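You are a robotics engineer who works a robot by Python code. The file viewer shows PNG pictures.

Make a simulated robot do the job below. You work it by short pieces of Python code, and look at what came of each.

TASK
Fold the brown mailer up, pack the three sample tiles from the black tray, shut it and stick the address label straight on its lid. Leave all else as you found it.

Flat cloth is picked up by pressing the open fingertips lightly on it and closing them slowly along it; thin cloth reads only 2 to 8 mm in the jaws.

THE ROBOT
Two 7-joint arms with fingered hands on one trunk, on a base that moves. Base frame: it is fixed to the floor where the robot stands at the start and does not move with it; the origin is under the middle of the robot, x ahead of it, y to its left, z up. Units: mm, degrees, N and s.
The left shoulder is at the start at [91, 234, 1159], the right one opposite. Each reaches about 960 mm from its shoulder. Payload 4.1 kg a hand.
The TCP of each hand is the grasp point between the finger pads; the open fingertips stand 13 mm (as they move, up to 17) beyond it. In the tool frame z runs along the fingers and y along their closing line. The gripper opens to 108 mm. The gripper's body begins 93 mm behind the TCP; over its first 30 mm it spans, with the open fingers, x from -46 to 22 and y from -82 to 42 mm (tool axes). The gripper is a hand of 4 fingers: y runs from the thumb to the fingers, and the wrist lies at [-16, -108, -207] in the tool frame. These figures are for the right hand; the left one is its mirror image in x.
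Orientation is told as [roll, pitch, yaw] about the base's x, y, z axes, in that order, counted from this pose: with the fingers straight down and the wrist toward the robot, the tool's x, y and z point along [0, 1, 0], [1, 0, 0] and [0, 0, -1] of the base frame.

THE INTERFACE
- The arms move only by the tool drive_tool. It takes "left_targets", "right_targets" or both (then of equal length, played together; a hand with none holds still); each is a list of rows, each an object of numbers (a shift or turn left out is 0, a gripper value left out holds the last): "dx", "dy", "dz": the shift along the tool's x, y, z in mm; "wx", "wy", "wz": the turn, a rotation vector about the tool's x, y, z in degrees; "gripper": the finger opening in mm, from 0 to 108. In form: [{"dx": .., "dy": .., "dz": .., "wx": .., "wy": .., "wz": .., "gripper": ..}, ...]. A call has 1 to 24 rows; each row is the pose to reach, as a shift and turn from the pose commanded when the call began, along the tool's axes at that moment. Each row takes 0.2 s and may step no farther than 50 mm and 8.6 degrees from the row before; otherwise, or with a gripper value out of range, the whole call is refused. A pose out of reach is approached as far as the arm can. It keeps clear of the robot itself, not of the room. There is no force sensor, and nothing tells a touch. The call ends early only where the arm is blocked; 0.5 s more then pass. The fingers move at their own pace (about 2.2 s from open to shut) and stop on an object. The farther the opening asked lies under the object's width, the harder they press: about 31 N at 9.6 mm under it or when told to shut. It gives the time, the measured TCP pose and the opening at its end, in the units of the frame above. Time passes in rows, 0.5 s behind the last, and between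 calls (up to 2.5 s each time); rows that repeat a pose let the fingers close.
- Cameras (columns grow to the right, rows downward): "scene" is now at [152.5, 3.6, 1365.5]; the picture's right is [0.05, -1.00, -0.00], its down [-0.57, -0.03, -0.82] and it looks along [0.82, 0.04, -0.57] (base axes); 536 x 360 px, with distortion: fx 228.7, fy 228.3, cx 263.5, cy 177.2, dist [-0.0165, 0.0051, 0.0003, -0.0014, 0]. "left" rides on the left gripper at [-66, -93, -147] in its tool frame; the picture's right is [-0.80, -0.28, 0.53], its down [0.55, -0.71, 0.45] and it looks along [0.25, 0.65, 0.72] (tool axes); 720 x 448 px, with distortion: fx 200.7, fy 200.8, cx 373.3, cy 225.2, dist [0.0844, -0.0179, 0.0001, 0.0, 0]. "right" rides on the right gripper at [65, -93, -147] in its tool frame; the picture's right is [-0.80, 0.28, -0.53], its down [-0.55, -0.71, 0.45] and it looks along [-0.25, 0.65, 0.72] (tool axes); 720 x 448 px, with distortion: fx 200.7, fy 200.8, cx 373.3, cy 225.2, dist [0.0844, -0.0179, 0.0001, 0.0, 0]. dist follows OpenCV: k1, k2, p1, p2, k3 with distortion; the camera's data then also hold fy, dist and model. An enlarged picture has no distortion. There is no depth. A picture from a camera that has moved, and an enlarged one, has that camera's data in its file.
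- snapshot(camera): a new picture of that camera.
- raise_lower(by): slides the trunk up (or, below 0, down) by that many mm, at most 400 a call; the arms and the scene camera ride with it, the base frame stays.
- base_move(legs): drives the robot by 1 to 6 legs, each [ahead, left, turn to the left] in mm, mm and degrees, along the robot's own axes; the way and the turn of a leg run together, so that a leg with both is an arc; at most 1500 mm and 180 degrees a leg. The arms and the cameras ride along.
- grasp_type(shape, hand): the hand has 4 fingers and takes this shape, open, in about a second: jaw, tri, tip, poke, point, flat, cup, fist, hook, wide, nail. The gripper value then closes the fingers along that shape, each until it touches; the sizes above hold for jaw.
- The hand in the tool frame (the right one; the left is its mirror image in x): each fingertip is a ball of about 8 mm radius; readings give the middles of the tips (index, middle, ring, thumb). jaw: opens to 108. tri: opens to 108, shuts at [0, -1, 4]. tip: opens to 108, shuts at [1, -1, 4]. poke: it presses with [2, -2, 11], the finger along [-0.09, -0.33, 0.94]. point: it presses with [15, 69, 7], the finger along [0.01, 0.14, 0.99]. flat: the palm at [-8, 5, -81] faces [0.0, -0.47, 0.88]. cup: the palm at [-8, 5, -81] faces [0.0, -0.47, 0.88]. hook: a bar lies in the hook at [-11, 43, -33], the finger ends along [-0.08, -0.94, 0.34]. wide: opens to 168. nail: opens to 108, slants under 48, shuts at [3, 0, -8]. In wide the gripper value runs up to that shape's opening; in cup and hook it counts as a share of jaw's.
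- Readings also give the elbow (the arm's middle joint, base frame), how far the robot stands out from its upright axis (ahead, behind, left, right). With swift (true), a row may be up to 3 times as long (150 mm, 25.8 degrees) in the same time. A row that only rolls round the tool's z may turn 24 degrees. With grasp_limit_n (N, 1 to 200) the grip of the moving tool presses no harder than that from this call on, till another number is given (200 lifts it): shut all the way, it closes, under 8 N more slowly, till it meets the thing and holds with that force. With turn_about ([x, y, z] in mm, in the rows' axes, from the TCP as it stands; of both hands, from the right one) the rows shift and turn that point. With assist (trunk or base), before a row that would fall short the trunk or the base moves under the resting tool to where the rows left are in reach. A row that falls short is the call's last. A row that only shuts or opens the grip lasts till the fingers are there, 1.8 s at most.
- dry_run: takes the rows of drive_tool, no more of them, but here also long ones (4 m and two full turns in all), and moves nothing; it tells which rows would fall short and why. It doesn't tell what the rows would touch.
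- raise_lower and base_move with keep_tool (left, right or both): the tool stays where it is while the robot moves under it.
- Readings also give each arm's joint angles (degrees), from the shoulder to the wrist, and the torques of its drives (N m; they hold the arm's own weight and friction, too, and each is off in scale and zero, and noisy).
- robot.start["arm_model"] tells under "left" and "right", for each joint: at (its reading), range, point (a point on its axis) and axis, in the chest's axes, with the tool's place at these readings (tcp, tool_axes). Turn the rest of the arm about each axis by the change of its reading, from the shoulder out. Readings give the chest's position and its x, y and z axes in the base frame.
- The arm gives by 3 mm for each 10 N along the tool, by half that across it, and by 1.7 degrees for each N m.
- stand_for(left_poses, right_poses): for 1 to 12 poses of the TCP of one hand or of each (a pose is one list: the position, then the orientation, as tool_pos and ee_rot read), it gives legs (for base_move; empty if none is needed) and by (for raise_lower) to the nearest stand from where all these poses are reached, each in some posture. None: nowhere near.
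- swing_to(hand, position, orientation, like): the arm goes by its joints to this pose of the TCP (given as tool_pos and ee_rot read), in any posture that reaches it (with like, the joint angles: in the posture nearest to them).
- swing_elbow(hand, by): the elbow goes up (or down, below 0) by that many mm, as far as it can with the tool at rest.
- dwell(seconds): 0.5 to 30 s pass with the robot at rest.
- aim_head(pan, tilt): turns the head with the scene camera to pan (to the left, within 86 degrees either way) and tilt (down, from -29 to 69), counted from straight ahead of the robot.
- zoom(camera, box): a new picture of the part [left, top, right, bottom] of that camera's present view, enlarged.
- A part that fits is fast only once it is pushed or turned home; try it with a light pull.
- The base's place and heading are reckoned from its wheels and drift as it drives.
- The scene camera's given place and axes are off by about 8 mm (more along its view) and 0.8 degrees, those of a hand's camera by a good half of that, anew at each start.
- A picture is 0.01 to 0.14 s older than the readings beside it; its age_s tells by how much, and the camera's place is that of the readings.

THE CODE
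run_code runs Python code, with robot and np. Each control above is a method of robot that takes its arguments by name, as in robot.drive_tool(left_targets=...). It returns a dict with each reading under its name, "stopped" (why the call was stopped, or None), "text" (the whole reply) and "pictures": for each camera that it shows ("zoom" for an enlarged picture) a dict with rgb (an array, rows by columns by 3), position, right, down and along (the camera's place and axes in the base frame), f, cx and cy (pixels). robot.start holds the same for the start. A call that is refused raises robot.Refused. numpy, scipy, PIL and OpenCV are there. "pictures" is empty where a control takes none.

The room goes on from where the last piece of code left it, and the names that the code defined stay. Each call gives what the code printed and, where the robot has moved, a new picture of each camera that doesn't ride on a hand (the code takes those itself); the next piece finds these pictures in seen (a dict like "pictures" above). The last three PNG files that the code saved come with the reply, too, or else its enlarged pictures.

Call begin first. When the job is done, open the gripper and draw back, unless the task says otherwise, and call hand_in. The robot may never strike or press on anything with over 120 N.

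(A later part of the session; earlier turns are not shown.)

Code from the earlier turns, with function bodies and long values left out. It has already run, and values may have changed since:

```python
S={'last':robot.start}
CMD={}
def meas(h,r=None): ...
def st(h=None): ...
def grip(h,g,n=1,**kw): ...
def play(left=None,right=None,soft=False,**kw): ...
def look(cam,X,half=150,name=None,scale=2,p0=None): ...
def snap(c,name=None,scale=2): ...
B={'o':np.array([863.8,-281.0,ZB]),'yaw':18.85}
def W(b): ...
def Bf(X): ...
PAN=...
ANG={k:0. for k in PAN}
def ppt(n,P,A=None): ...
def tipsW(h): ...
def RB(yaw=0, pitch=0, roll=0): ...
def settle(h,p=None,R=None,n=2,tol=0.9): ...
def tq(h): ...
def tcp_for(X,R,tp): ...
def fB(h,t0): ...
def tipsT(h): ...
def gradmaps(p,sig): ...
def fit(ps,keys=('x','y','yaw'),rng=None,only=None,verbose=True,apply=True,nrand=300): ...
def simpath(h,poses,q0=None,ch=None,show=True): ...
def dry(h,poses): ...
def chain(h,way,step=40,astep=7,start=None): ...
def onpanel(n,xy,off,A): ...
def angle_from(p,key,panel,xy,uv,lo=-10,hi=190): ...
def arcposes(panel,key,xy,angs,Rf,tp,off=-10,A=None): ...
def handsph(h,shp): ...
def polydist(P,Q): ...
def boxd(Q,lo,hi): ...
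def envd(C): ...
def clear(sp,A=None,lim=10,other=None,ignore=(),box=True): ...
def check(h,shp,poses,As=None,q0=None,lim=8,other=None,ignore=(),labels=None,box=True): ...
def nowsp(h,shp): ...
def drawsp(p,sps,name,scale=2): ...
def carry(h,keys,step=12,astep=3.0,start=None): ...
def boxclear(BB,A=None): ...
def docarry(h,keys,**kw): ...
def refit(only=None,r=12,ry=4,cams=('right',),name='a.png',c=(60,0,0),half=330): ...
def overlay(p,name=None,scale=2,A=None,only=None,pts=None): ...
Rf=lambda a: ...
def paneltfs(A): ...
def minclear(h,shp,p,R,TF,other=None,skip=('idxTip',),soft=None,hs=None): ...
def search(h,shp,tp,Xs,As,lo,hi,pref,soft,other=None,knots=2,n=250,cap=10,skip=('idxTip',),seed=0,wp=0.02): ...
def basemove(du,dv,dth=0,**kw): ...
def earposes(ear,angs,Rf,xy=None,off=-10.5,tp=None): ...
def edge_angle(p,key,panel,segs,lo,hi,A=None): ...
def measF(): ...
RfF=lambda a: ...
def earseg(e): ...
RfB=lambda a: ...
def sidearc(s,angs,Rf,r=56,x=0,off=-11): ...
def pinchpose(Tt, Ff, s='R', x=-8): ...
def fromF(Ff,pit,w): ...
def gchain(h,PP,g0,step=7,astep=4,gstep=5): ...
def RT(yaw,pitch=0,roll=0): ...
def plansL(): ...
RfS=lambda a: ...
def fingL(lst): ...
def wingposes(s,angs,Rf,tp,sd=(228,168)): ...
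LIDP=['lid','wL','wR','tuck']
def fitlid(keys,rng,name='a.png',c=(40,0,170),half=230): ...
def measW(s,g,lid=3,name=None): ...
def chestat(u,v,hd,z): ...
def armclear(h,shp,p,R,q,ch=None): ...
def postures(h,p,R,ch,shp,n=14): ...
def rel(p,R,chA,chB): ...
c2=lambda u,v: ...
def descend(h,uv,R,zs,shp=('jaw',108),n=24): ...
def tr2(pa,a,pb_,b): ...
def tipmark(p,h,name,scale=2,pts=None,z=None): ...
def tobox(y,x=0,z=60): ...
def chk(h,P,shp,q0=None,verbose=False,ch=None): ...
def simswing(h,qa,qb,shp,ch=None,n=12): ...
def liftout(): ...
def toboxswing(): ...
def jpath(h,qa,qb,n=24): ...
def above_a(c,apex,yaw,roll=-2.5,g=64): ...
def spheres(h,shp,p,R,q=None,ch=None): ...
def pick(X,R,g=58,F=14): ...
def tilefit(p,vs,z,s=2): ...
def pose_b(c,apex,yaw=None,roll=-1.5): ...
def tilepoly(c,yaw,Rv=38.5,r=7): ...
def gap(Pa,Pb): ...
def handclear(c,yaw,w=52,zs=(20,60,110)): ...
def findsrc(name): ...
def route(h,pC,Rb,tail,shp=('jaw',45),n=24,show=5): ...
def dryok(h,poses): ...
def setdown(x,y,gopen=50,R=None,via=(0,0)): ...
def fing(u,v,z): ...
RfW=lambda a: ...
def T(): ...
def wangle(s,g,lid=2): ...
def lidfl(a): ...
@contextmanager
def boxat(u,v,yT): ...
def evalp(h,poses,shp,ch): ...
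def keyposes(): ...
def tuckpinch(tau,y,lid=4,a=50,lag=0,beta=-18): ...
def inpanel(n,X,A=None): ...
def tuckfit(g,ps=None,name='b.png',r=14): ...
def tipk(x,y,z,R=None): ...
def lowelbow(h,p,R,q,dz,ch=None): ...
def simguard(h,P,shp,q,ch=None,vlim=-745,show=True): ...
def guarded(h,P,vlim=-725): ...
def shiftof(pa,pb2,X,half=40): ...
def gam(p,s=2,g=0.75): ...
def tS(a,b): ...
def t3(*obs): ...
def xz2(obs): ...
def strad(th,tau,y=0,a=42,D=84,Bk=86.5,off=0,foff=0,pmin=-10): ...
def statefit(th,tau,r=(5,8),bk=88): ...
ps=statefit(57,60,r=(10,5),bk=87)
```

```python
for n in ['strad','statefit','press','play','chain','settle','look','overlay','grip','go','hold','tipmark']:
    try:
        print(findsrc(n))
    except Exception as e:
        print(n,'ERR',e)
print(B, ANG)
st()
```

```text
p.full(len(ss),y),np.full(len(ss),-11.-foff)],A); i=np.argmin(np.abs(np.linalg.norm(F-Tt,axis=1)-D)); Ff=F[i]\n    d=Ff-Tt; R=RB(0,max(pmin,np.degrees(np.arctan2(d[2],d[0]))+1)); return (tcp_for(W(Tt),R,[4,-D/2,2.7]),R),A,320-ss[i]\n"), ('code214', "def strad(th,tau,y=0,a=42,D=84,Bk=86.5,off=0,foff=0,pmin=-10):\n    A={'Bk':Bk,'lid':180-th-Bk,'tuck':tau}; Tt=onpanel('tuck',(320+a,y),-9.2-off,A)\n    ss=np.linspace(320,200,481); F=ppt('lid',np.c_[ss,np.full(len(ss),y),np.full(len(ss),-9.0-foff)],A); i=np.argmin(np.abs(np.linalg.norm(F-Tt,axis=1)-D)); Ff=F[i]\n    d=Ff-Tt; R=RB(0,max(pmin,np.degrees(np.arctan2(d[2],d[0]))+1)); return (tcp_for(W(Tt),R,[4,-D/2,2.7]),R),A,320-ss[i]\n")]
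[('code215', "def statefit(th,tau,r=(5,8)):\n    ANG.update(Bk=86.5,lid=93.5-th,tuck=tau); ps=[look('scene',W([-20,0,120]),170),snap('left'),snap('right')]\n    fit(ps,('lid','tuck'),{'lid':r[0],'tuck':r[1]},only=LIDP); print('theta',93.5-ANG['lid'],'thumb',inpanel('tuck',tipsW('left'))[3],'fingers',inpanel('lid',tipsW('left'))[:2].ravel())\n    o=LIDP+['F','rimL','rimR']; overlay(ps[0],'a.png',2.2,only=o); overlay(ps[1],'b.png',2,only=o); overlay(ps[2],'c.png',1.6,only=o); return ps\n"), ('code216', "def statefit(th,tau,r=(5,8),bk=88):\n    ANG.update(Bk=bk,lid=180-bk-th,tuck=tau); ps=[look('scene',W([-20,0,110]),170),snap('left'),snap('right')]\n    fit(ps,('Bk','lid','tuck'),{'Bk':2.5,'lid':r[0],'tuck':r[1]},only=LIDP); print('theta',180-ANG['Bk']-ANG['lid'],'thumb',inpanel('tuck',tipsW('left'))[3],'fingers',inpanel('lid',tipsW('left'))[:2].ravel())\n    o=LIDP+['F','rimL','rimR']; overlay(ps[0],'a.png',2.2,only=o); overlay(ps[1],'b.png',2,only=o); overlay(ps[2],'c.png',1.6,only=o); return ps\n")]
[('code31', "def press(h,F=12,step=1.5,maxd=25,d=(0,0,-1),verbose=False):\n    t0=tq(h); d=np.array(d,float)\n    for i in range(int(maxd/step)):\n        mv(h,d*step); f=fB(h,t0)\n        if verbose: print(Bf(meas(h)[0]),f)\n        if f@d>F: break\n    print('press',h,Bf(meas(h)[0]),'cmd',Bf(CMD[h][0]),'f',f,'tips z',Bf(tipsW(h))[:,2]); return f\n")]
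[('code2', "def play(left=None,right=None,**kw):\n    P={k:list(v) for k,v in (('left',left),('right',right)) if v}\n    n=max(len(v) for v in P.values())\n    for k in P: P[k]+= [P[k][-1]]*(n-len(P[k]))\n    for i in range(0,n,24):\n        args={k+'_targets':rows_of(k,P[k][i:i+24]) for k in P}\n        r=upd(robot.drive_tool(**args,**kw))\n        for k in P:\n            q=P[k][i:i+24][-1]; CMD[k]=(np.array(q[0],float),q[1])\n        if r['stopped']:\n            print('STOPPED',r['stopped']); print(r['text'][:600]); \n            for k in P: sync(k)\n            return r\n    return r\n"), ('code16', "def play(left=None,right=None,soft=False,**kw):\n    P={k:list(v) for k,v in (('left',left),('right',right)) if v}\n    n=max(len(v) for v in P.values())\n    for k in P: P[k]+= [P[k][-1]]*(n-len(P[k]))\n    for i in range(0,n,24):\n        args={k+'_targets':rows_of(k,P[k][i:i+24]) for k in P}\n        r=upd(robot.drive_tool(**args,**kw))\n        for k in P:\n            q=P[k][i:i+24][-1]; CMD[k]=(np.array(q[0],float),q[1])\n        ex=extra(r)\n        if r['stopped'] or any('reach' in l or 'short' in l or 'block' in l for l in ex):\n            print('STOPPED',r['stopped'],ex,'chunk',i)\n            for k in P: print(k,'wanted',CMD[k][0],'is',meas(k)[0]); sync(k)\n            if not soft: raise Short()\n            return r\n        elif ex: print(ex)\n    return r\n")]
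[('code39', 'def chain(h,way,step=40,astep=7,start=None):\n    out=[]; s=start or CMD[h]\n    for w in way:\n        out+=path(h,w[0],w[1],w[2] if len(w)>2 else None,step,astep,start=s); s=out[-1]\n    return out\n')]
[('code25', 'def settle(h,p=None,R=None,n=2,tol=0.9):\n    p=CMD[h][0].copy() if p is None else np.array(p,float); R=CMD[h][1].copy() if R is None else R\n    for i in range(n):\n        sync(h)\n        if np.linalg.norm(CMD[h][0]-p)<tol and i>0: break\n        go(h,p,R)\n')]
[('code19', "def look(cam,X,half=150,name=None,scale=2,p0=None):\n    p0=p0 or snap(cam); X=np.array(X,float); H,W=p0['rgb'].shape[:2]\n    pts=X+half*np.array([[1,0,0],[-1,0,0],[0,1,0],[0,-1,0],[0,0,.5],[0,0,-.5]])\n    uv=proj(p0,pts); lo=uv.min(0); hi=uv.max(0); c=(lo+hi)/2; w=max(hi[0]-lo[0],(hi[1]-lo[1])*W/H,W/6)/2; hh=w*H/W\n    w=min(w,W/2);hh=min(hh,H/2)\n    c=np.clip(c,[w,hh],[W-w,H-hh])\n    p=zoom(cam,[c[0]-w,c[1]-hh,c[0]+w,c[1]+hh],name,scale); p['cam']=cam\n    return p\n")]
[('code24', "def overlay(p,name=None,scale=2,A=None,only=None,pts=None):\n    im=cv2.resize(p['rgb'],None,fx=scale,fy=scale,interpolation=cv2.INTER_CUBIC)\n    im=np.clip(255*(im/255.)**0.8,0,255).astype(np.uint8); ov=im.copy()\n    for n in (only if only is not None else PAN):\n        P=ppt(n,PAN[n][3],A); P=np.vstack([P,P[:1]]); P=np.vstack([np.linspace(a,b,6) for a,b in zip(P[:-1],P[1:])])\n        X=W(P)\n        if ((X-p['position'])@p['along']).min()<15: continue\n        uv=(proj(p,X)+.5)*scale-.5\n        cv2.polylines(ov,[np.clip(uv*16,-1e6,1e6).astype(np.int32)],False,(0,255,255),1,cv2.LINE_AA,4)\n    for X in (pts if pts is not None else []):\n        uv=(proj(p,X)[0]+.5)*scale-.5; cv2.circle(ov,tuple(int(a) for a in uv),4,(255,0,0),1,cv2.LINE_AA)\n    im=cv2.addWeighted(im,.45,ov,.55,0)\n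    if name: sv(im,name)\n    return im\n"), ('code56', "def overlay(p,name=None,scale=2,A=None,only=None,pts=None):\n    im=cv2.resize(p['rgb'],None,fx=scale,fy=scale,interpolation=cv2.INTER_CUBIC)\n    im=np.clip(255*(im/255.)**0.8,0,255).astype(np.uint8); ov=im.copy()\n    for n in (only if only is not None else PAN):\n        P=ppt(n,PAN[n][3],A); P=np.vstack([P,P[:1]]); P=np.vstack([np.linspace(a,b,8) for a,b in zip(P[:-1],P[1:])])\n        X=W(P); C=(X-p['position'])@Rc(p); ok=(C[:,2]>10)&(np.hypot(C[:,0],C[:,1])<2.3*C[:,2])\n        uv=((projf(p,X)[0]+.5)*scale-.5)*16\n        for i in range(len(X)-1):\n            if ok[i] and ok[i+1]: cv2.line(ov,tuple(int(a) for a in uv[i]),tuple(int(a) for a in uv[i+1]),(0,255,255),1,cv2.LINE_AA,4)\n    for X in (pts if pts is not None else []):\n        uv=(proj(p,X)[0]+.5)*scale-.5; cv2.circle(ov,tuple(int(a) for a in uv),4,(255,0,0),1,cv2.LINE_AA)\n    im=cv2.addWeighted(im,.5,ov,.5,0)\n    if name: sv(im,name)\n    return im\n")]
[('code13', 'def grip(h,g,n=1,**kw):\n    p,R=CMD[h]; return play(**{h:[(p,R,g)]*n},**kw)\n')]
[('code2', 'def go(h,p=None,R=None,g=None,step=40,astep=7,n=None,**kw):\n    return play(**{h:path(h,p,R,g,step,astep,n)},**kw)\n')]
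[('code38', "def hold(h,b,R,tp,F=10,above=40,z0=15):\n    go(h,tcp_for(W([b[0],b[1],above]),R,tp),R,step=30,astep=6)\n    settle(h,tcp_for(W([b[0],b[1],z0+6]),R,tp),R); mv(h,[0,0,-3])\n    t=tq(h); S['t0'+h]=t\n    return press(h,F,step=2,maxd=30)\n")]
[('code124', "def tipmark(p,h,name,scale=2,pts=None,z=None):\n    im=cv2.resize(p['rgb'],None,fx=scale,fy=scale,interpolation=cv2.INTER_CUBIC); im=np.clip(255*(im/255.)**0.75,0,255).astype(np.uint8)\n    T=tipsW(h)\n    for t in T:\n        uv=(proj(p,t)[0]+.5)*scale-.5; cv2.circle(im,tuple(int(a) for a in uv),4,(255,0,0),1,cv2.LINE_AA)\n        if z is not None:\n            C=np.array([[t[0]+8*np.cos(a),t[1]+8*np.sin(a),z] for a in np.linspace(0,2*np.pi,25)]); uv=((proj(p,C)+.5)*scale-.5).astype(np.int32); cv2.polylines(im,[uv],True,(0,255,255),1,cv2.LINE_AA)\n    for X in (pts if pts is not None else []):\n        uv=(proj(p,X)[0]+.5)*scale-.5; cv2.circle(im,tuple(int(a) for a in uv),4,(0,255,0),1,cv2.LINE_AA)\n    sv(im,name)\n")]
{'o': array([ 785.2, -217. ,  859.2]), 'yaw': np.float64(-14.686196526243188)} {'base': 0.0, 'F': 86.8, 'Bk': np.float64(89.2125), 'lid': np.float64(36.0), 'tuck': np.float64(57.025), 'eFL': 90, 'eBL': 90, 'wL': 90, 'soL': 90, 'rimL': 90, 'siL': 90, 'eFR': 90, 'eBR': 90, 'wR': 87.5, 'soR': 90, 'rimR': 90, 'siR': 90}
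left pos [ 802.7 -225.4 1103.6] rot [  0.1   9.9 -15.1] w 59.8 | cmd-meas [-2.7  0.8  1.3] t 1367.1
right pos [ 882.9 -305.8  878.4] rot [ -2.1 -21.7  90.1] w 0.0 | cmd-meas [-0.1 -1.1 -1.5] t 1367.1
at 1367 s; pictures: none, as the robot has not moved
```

```python
def src(n):
    s=findsrc(n); print(s[-1][1] if s else n+' none')
for n in ['path','mv','inpanel','onpanel','tipsW','fB','RB','tcp_for','fit','refit','arcposes']: 
    src(n)
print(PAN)
ps=statefit(55,58,bk=89)
```

```text
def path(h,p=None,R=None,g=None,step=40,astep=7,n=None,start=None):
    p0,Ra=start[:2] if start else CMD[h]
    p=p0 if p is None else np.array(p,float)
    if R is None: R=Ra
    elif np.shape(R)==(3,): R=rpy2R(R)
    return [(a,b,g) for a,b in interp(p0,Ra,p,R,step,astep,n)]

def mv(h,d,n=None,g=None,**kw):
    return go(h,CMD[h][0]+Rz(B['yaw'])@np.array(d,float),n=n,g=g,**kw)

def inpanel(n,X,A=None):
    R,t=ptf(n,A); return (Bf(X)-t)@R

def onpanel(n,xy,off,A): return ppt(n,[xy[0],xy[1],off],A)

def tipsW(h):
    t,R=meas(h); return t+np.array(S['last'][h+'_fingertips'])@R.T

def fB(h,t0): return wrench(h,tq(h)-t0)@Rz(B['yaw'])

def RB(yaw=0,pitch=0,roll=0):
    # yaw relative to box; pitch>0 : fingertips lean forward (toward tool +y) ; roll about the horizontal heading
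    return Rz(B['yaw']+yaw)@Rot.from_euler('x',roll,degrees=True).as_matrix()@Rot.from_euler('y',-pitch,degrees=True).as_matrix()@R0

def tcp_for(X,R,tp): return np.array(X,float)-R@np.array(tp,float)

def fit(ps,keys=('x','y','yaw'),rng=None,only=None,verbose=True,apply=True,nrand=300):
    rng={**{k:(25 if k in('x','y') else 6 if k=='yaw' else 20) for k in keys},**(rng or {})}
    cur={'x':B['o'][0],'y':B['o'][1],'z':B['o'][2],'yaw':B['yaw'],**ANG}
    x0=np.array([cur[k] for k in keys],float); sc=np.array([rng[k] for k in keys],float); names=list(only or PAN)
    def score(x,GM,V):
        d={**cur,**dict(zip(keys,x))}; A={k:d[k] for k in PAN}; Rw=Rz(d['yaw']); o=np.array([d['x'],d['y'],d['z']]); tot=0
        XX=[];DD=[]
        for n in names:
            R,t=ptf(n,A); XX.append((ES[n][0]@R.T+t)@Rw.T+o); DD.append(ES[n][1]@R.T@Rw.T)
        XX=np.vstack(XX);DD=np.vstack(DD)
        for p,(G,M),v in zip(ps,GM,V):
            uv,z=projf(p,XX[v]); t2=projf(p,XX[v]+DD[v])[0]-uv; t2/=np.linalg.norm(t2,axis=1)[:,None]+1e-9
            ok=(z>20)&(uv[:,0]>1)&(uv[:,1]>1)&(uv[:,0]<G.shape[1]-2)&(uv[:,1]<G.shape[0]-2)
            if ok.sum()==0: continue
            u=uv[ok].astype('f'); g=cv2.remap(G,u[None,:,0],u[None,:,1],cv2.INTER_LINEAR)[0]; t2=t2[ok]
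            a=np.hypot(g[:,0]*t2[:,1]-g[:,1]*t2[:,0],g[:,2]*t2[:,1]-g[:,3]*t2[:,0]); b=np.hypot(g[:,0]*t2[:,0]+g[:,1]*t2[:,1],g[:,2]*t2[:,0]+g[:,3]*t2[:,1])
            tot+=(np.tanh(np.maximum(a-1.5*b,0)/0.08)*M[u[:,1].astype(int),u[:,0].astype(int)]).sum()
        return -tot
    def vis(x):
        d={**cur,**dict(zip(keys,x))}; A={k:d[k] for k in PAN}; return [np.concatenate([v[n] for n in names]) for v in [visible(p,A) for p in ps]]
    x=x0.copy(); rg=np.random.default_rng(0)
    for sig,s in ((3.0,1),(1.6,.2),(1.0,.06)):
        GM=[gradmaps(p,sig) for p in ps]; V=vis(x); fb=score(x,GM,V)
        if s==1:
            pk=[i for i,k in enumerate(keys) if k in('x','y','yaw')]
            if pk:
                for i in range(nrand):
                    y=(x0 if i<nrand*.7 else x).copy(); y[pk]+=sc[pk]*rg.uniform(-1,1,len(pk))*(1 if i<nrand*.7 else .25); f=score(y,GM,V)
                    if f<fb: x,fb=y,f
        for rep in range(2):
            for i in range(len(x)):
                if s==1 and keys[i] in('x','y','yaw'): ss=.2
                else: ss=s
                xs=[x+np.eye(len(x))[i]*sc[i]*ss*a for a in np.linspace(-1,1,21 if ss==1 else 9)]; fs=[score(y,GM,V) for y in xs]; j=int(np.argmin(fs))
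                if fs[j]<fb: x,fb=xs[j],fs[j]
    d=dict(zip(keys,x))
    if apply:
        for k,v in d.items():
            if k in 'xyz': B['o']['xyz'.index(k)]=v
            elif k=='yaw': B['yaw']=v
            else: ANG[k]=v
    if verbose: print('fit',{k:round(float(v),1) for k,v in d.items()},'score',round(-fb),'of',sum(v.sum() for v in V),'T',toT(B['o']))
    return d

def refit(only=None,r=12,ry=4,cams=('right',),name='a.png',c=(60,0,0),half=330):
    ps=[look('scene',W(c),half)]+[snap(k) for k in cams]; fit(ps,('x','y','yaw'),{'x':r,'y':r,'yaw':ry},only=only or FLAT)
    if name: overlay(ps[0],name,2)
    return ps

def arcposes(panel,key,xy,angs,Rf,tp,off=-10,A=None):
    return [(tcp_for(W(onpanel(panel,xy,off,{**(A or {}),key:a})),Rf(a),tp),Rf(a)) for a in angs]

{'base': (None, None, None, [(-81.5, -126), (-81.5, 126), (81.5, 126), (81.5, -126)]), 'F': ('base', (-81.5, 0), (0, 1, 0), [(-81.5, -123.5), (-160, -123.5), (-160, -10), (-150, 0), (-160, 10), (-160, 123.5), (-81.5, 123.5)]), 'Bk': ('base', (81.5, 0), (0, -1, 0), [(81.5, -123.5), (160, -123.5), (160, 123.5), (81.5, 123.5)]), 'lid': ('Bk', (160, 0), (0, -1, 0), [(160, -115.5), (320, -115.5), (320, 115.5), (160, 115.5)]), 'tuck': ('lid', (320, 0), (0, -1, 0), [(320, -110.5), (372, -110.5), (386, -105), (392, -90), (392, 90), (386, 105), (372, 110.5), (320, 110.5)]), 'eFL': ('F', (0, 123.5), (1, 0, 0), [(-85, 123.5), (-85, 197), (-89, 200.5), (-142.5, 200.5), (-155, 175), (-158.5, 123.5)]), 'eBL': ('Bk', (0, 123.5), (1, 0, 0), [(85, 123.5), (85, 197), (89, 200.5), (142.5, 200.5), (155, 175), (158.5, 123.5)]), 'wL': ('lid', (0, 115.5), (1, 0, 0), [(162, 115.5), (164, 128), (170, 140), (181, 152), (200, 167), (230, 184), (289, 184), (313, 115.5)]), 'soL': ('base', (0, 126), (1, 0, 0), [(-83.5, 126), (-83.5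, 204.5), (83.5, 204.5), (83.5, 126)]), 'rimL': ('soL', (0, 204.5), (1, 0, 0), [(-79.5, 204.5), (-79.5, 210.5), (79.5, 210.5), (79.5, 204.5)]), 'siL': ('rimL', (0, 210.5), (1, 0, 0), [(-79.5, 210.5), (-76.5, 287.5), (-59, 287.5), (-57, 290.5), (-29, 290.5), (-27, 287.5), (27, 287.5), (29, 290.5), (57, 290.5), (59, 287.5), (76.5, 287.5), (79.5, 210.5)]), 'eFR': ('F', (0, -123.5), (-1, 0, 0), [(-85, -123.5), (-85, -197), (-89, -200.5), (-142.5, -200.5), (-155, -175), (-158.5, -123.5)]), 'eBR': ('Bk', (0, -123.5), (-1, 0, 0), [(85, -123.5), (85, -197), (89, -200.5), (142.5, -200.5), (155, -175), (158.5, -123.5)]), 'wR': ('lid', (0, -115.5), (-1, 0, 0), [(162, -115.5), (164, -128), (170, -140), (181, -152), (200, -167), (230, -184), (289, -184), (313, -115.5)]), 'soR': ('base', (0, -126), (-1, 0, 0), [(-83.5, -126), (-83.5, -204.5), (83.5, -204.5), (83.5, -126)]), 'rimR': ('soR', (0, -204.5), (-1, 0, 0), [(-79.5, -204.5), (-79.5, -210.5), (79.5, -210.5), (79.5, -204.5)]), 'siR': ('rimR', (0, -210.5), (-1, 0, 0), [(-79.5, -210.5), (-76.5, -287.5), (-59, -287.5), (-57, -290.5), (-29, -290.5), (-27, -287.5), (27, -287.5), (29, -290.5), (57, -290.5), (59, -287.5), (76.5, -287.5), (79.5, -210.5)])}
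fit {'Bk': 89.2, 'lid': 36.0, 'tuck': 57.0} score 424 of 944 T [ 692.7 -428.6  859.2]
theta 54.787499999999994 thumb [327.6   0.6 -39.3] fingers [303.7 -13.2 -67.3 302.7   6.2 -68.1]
at 1367 s; pictures: a.png, b.png, c.png
```

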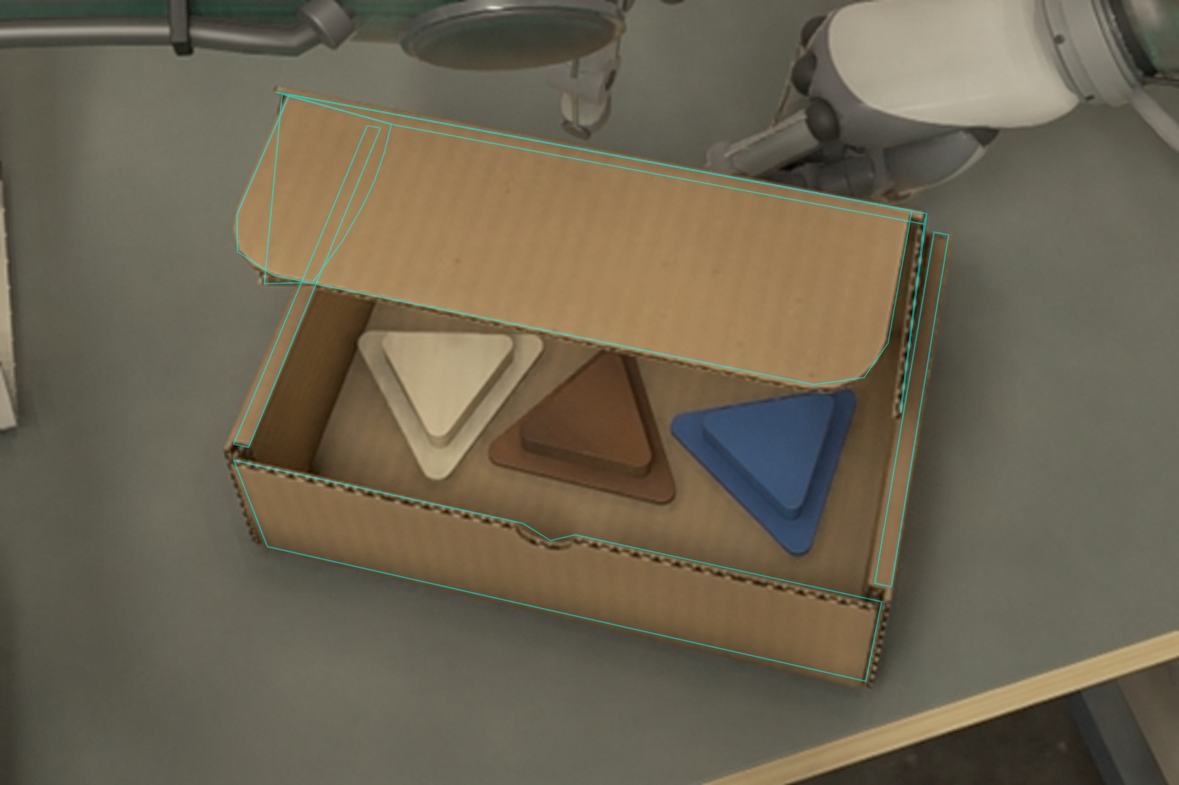

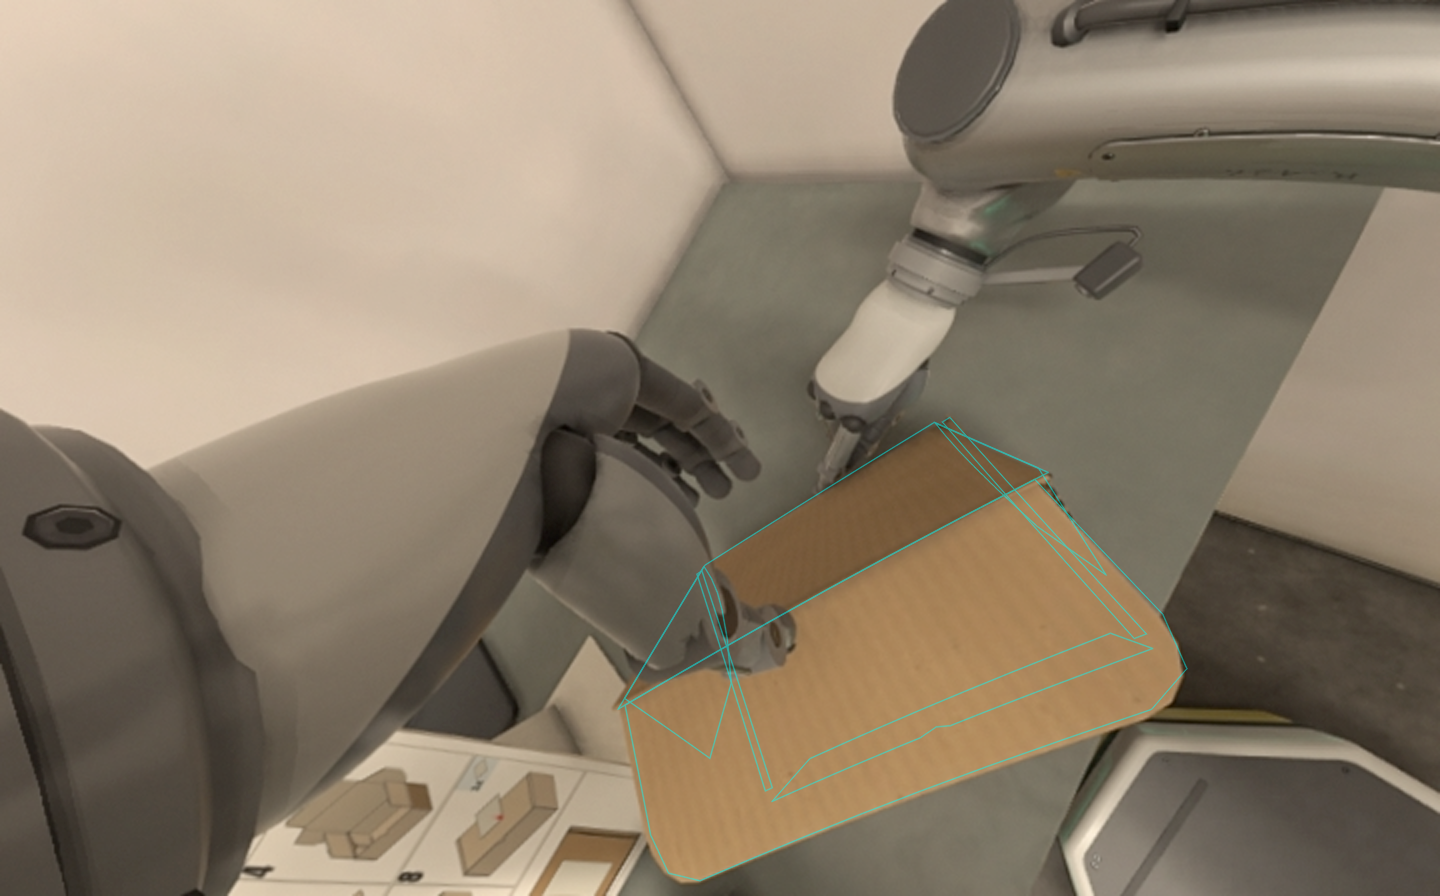

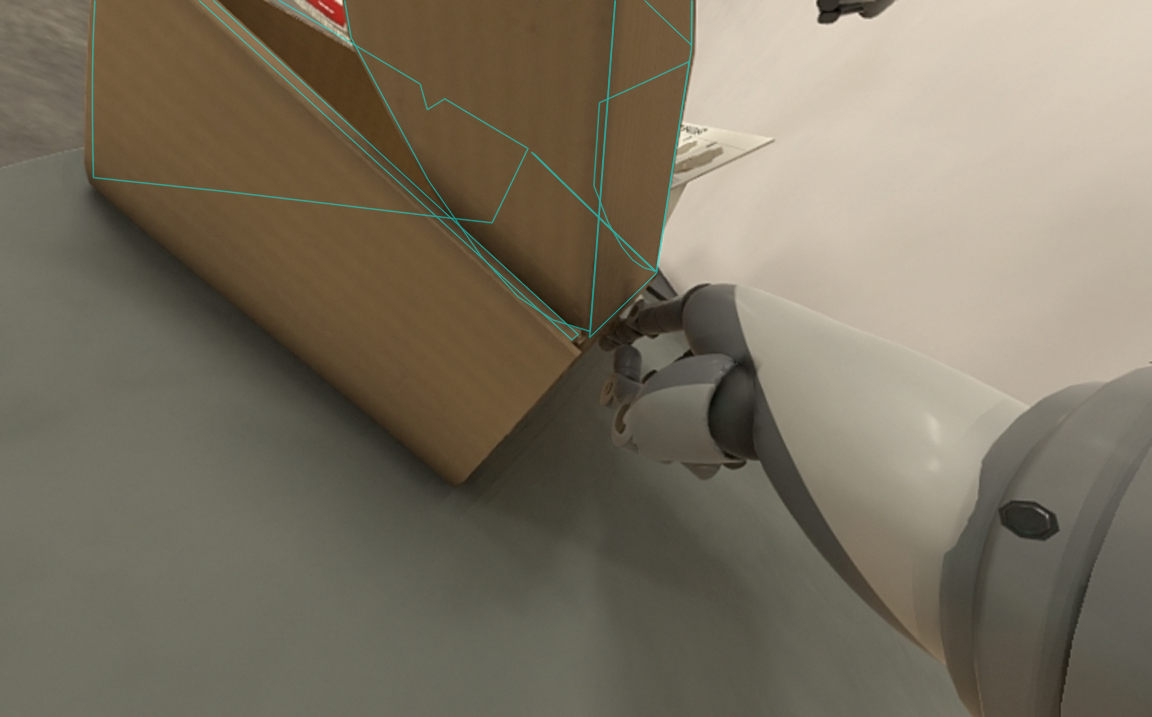

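```python
def SP(th,tau,a,off=0,foff=0,Bk=88.5,D=76):
    (p,R),A,s=strad(th,tau,0,a,D,Bk,off,foff)
    return (p,R),A,s
seq=[(55,58,51,10),(55,59,51,0),(45,70,49.5,0),(34,75,48.5,0),(32,92,46.5,0),(31,102,45,0),(30.5,105,44.5,0),(26,104,44.5,0),(21,103,44.5,0)]
ft=np.array(S['last']['left_fingertips']); print(ft)
for th,tau,a,off in seq:
    (p,R),A,s=SP(th,tau,a,off)
    tips=p+ft@R.T
    tip=ppt('tuck',[392.6,0,0],A); cr=ppt('tuck',[320,0,0],A)
    pitch=np.degrees(np.arcsin((R[:,1])[2]))
    print(th,tau,'pitch',round(pitch,1),'s',round(s,1),'thumb',Bf(tips[3]),'in tuck',inpanel('tuck',tips,A)[3],'fing z in lid',inpanel('lid',tips,A)[:3,2],'tucktip',tip,'crease',cr)
print(Bf(tipsW('left')), Bf(tipsW('right')))
```

```text
[[ -9.2  36.8   3.4]
 [ 10.2  38.    3.6]
 [ 27.3  39.3   0.1]
 [  4.  -38.    2.8]]
55 58 pitch -10.0 s 20.0 thumb [-60.2   0.  225.9] in tuck [371.    0.  -19.1] fing z in lid [-19.3 -20.  -23.4] tucktip [-80.7   0.  205.7] crease [ -8.2   0.  209.5]
55 59 pitch -10.0 s 24.8 thumb [-59.8   0.  215.1] in tuck [371.    0.   -9.1] fing z in lid [-13.4 -14.1 -17.5] tucktip [-80.6   0.  204.5] crease [ -8.2   0.  209.5]
45 70 pitch -0.4 s 29.5 thumb [-78.3   0.  178.9] in tuck [369.5   0.   -9.1] fing z in lid [ -8.6  -9.3 -12.7] tucktip [-95.4   0.  160.9] crease [-29.6   0.  191.6]
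34 75 pitch 11.7 s 32.5 thumb [-91.7   0.  143. ] in tuck [368.5   0.   -9.1] fing z in lid [ -8.6  -9.3 -12.7] tucktip [-103.9    0.   120.3] crease [-49.1   0.  167.9]
32 92 pitch 16.3 s 44.0 thumb [-83.3  -0.  127.5] in tuck [366.6  -0.   -9.1] fing z in lid [ -8.5  -9.3 -12.6] tucktip [-88.4   0.  100.4] crease [-52.1   0.  163.3]
31 102 pitch 16.2 s 53.0 thumb [-76.9  -0.  121.2] in tuck [365.1  -0.   -9.1] fing z in lid [ -8.5  -9.2 -12.6] tucktip [-77.2   0.   92.2] crease [-53.6   0.  160.9]
30.5 105 pitch 16.2 s 55.8 thumb [-75.    0.  119.2] in tuck [364.6   0.   -9.1] fing z in lid [ -8.6  -9.3 -12.6] tucktip [-73.7   0.   89.7] crease [-54.3   0.  159.7]
26 104 pitch 20.7 s 55.0 thumb [-78.5  -0.  106.9] in tuck [364.6  -0.   -9.1] fing z in lid [ -8.5  -9.3 -12.6] tucktip [-75.3   0.   77.6] crease [-60.3   0.  148.6]
21 103 pitch 25.8 s 54.0 thumb [-81.1   0.   92.9] in tuck [364.6   0.   -9.1] fing z in lid [ -8.6  -9.3 -12.7] tucktip [-75.9   0.   63.9] crease [-65.8   0.  135.8]
[[ 54.7 -13.2 234.7]
 [ 56.    6.2 234.3]
 [ 58.   23.3 237.6]
 [-18.8   0.6 248.2]] [[ 86.   -3.5  44.2]
 [133.3 -87.8  73.6]
 [148.8 -89.4  79. ]
 [100.2 -43.7  58.8]]
at 1367 s; pictures: none, as the robot has not moved
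```

```python
P0=SP(55,58,51,22)[0]; P1=SP(55,58,51,10)[0]
play(left=chain('left',[P0,P1],step=20,astep=4))
settle('left',*P1)
print('thumb',inpanel('tuck',tipsW('left'))[3])
S['tl0']=tq('left'); S['tr0']=tq('right')
way=[SP(55,59,51,0)[0],SP(50,65,50.3,0)[0],SP(45,70,49.5,0)[0],SP(39,73,49,0)[0],SP(34,75,48.5,0)[0]]
play(left=chain('left',way,step=10,astep=3))
st()
ps=statefit(34,75,bk=88.5)
print(Bf(CMD['left'][0])-Bf(meas('left')[0]))
```

```text
thumb [367.4   0.3 -19. ]
left pos [ 729.3 -205.9 1014.1] rot [  0.3 -11.2 -14.7] w 59.9 | cmd-meas [ 1.6 -1.  -1.5] t 1372.2
right pos [ 884.4 -305.   877.9] rot [ -2.1 -21.6  90. ] w 103.6 | cmd-meas [-1.6 -1.9 -1. ] t 1372.2
fit {'Bk': 90.0, 'lid': 56.7, 'tuck': 72.0} score 361 of 1013 T [ 692.7 -428.6  859.2]
theta 33.27499999999999 thumb [365.7   0.6  -9. ] fingers [288.9 -12.6 -11.3 288.    6.8 -12.1]
[ 1.8 -0.5 -1.5]
at 1372 s; pictures: scene, a.png, b.png, c.png
```

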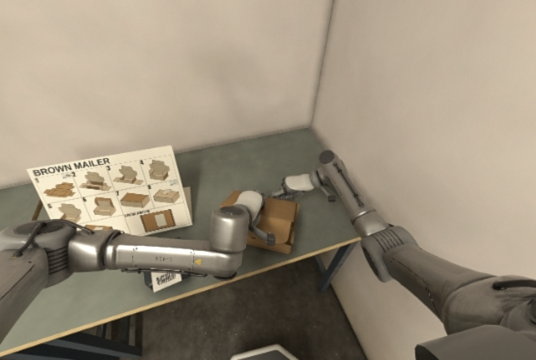

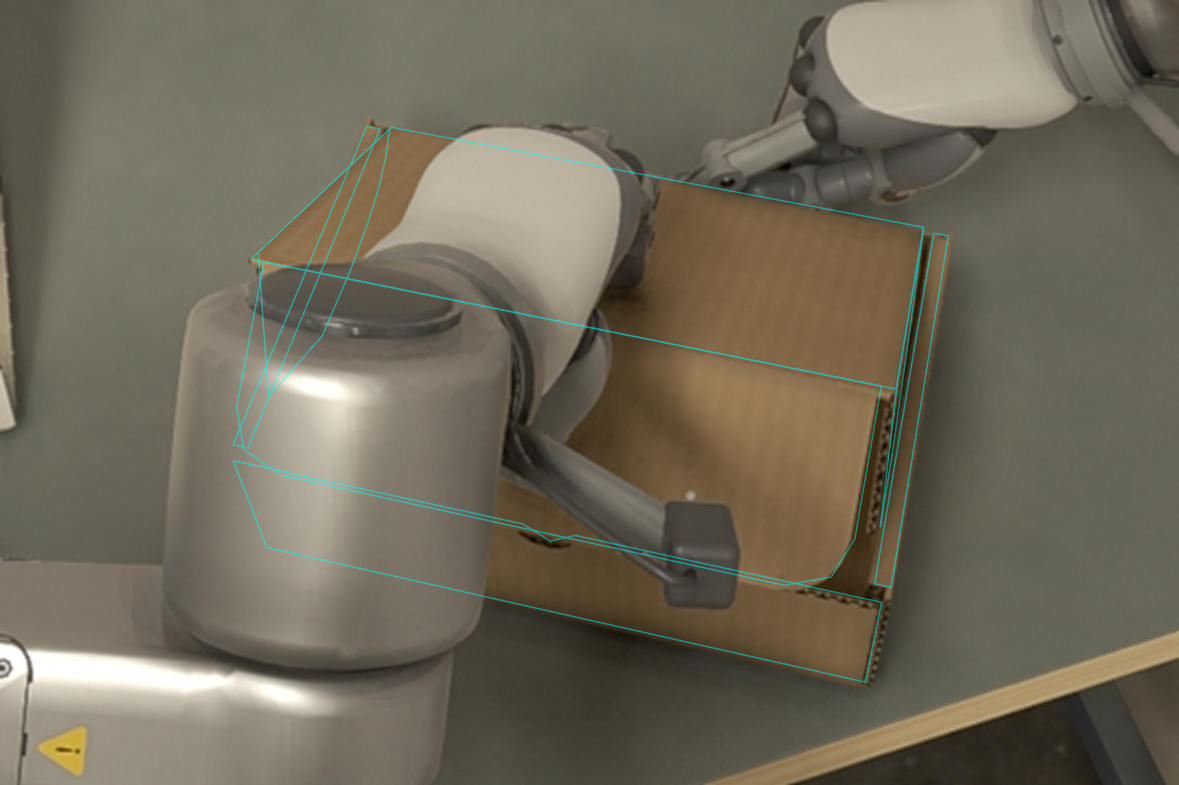

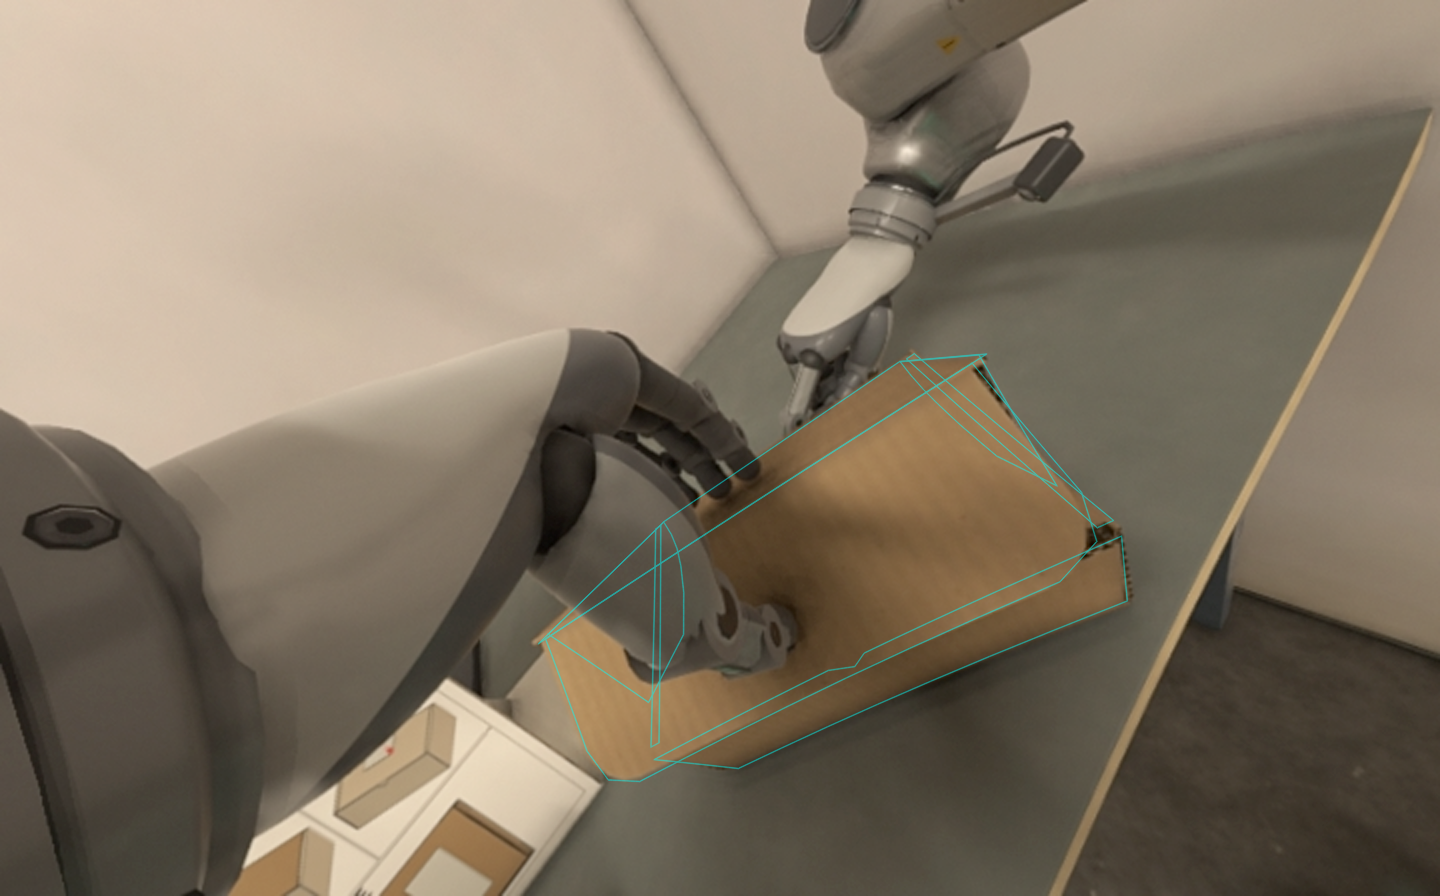

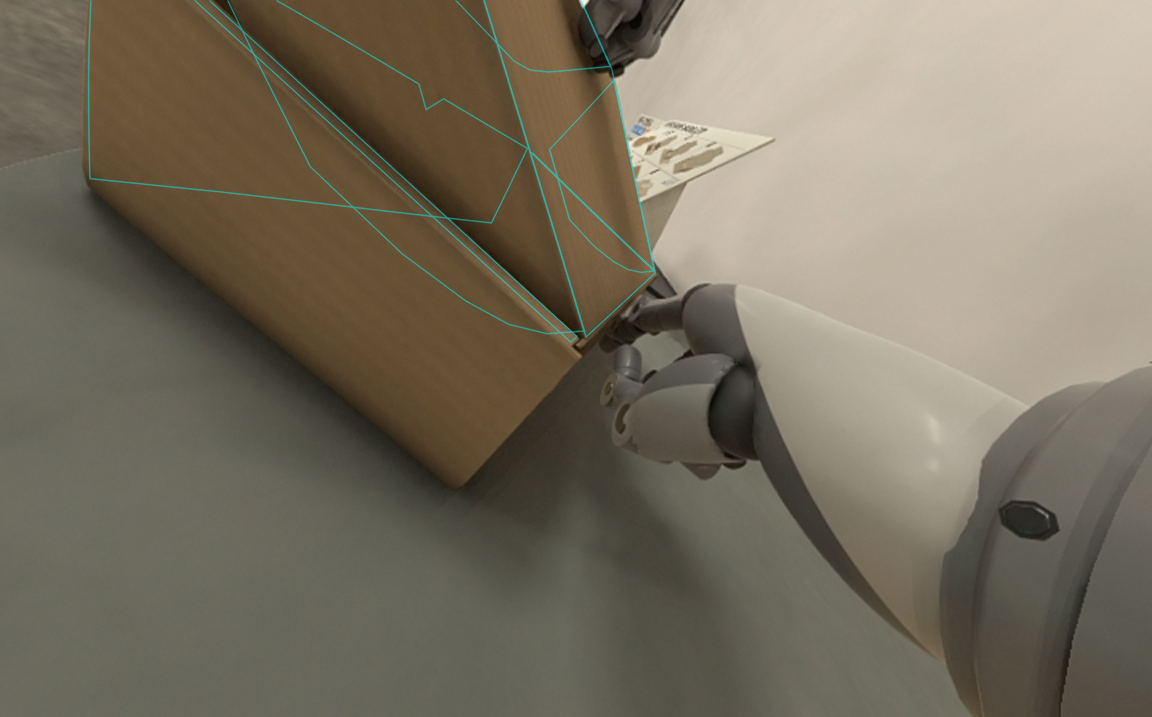

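```python
def LP(th,s,pitch,w,Bk=88.5,foff=0,y=-13.2):
    A={'Bk':Bk,'lid':180-th-Bk,'tuck':90}; X=ppt('lid',[320-s,y,-8.6-foff],A); R=RB(0,pitch)
    return (tcp_for(W(X),R,[-9.2,w/2+6.8,3.4]),R,w)
k=[(33,84,46.5),(32,93,45.3),(31,102,44),(30.5,105,43.5),(30.5,105,43.5),(26,104.5,43.5),(21,103,43.5),(21,103,43.5)]
rows=[(*SP(*a)[0],None) for a in k]
(pp,RR),A_,s_=SP(21,103,43.5); sI=320-inpanel('lid',pp+ft@RR.T,A_)[0,0]; pit=np.degrees(np.arcsin(RR[2,1])); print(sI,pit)
rows+=[LP(20.5,sI,pit-1.5,69),LP(19.5,sI,pit-3.5,78),LP(18.5,sI,pit-5.5,87)]
for r in rows: print(Bf(r[0]),r[2])
dn=[LP(15,sI,17,90),LP(11,sI,14,90),LP(7,sI,12,90)]
print(dry('left',rows+dn) if False else '')
src('dry'); src('dryok')
```

```text
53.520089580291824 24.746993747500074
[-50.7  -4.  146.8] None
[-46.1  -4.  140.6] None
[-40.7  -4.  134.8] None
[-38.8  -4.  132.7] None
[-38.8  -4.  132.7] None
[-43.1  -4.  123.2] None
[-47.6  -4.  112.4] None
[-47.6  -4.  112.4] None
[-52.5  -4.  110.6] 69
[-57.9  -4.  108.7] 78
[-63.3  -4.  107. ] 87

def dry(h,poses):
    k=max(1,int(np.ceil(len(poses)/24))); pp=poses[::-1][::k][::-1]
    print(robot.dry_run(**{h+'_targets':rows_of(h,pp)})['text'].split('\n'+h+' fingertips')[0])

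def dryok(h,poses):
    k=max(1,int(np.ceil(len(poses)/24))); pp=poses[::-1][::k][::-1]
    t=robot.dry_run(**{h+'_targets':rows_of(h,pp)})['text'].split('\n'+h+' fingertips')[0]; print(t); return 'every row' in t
at 1372 s; pictures: none, as the robot has not moved
```

```python
ok=dryok('left',rows+dn)
if ok:
    t0=tq('left')
    play(left=rows)
    e=Bf(CMD['left'][0])-Bf(meas('left')[0]); f=fB('left',t0); print('err',e,'f',f,'t',T())
    if np.linalg.norm(e)<5.5:
        play(left=dn)
        e=Bf(CMD['left'][0])-Bf(meas('left')[0]); f=fB('left',t0); print('err',e,'f',f,'t',T())
    ps=[look('scene',W([-20,0,80]),170),snap('left'),snap('right')]
    ANG.update(Bk=89,lid=180-89-7,tuck=88)
    for p,n,s in zip(ps,'abc',(2.2,2,1.6)): overlay(p,n+'.png',s,only=[])
    st()
```

```text
every row is in reach
err [-0.1 -1.2  0. ] f [-4.7 -0.4  2.5] t 1374.9
err [-0.5  0.2 -2.8] f [-5.6  1.4  0.4] t 1376.0
left pos [ 714.5 -202.8  954.5] rot [  0.3 -12.3 -14.9] w 89.7 | cmd-meas [-0.4  0.3 -2.8] t 1376.0
right pos [ 884.3 -305.4  878.1] rot [ -2.  -21.7  90.5] w 0.0 | cmd-meas [-1.5 -1.5 -1.2] t 1376.0
at 1376 s; pictures: scene, a.png, b.png, c.png
```

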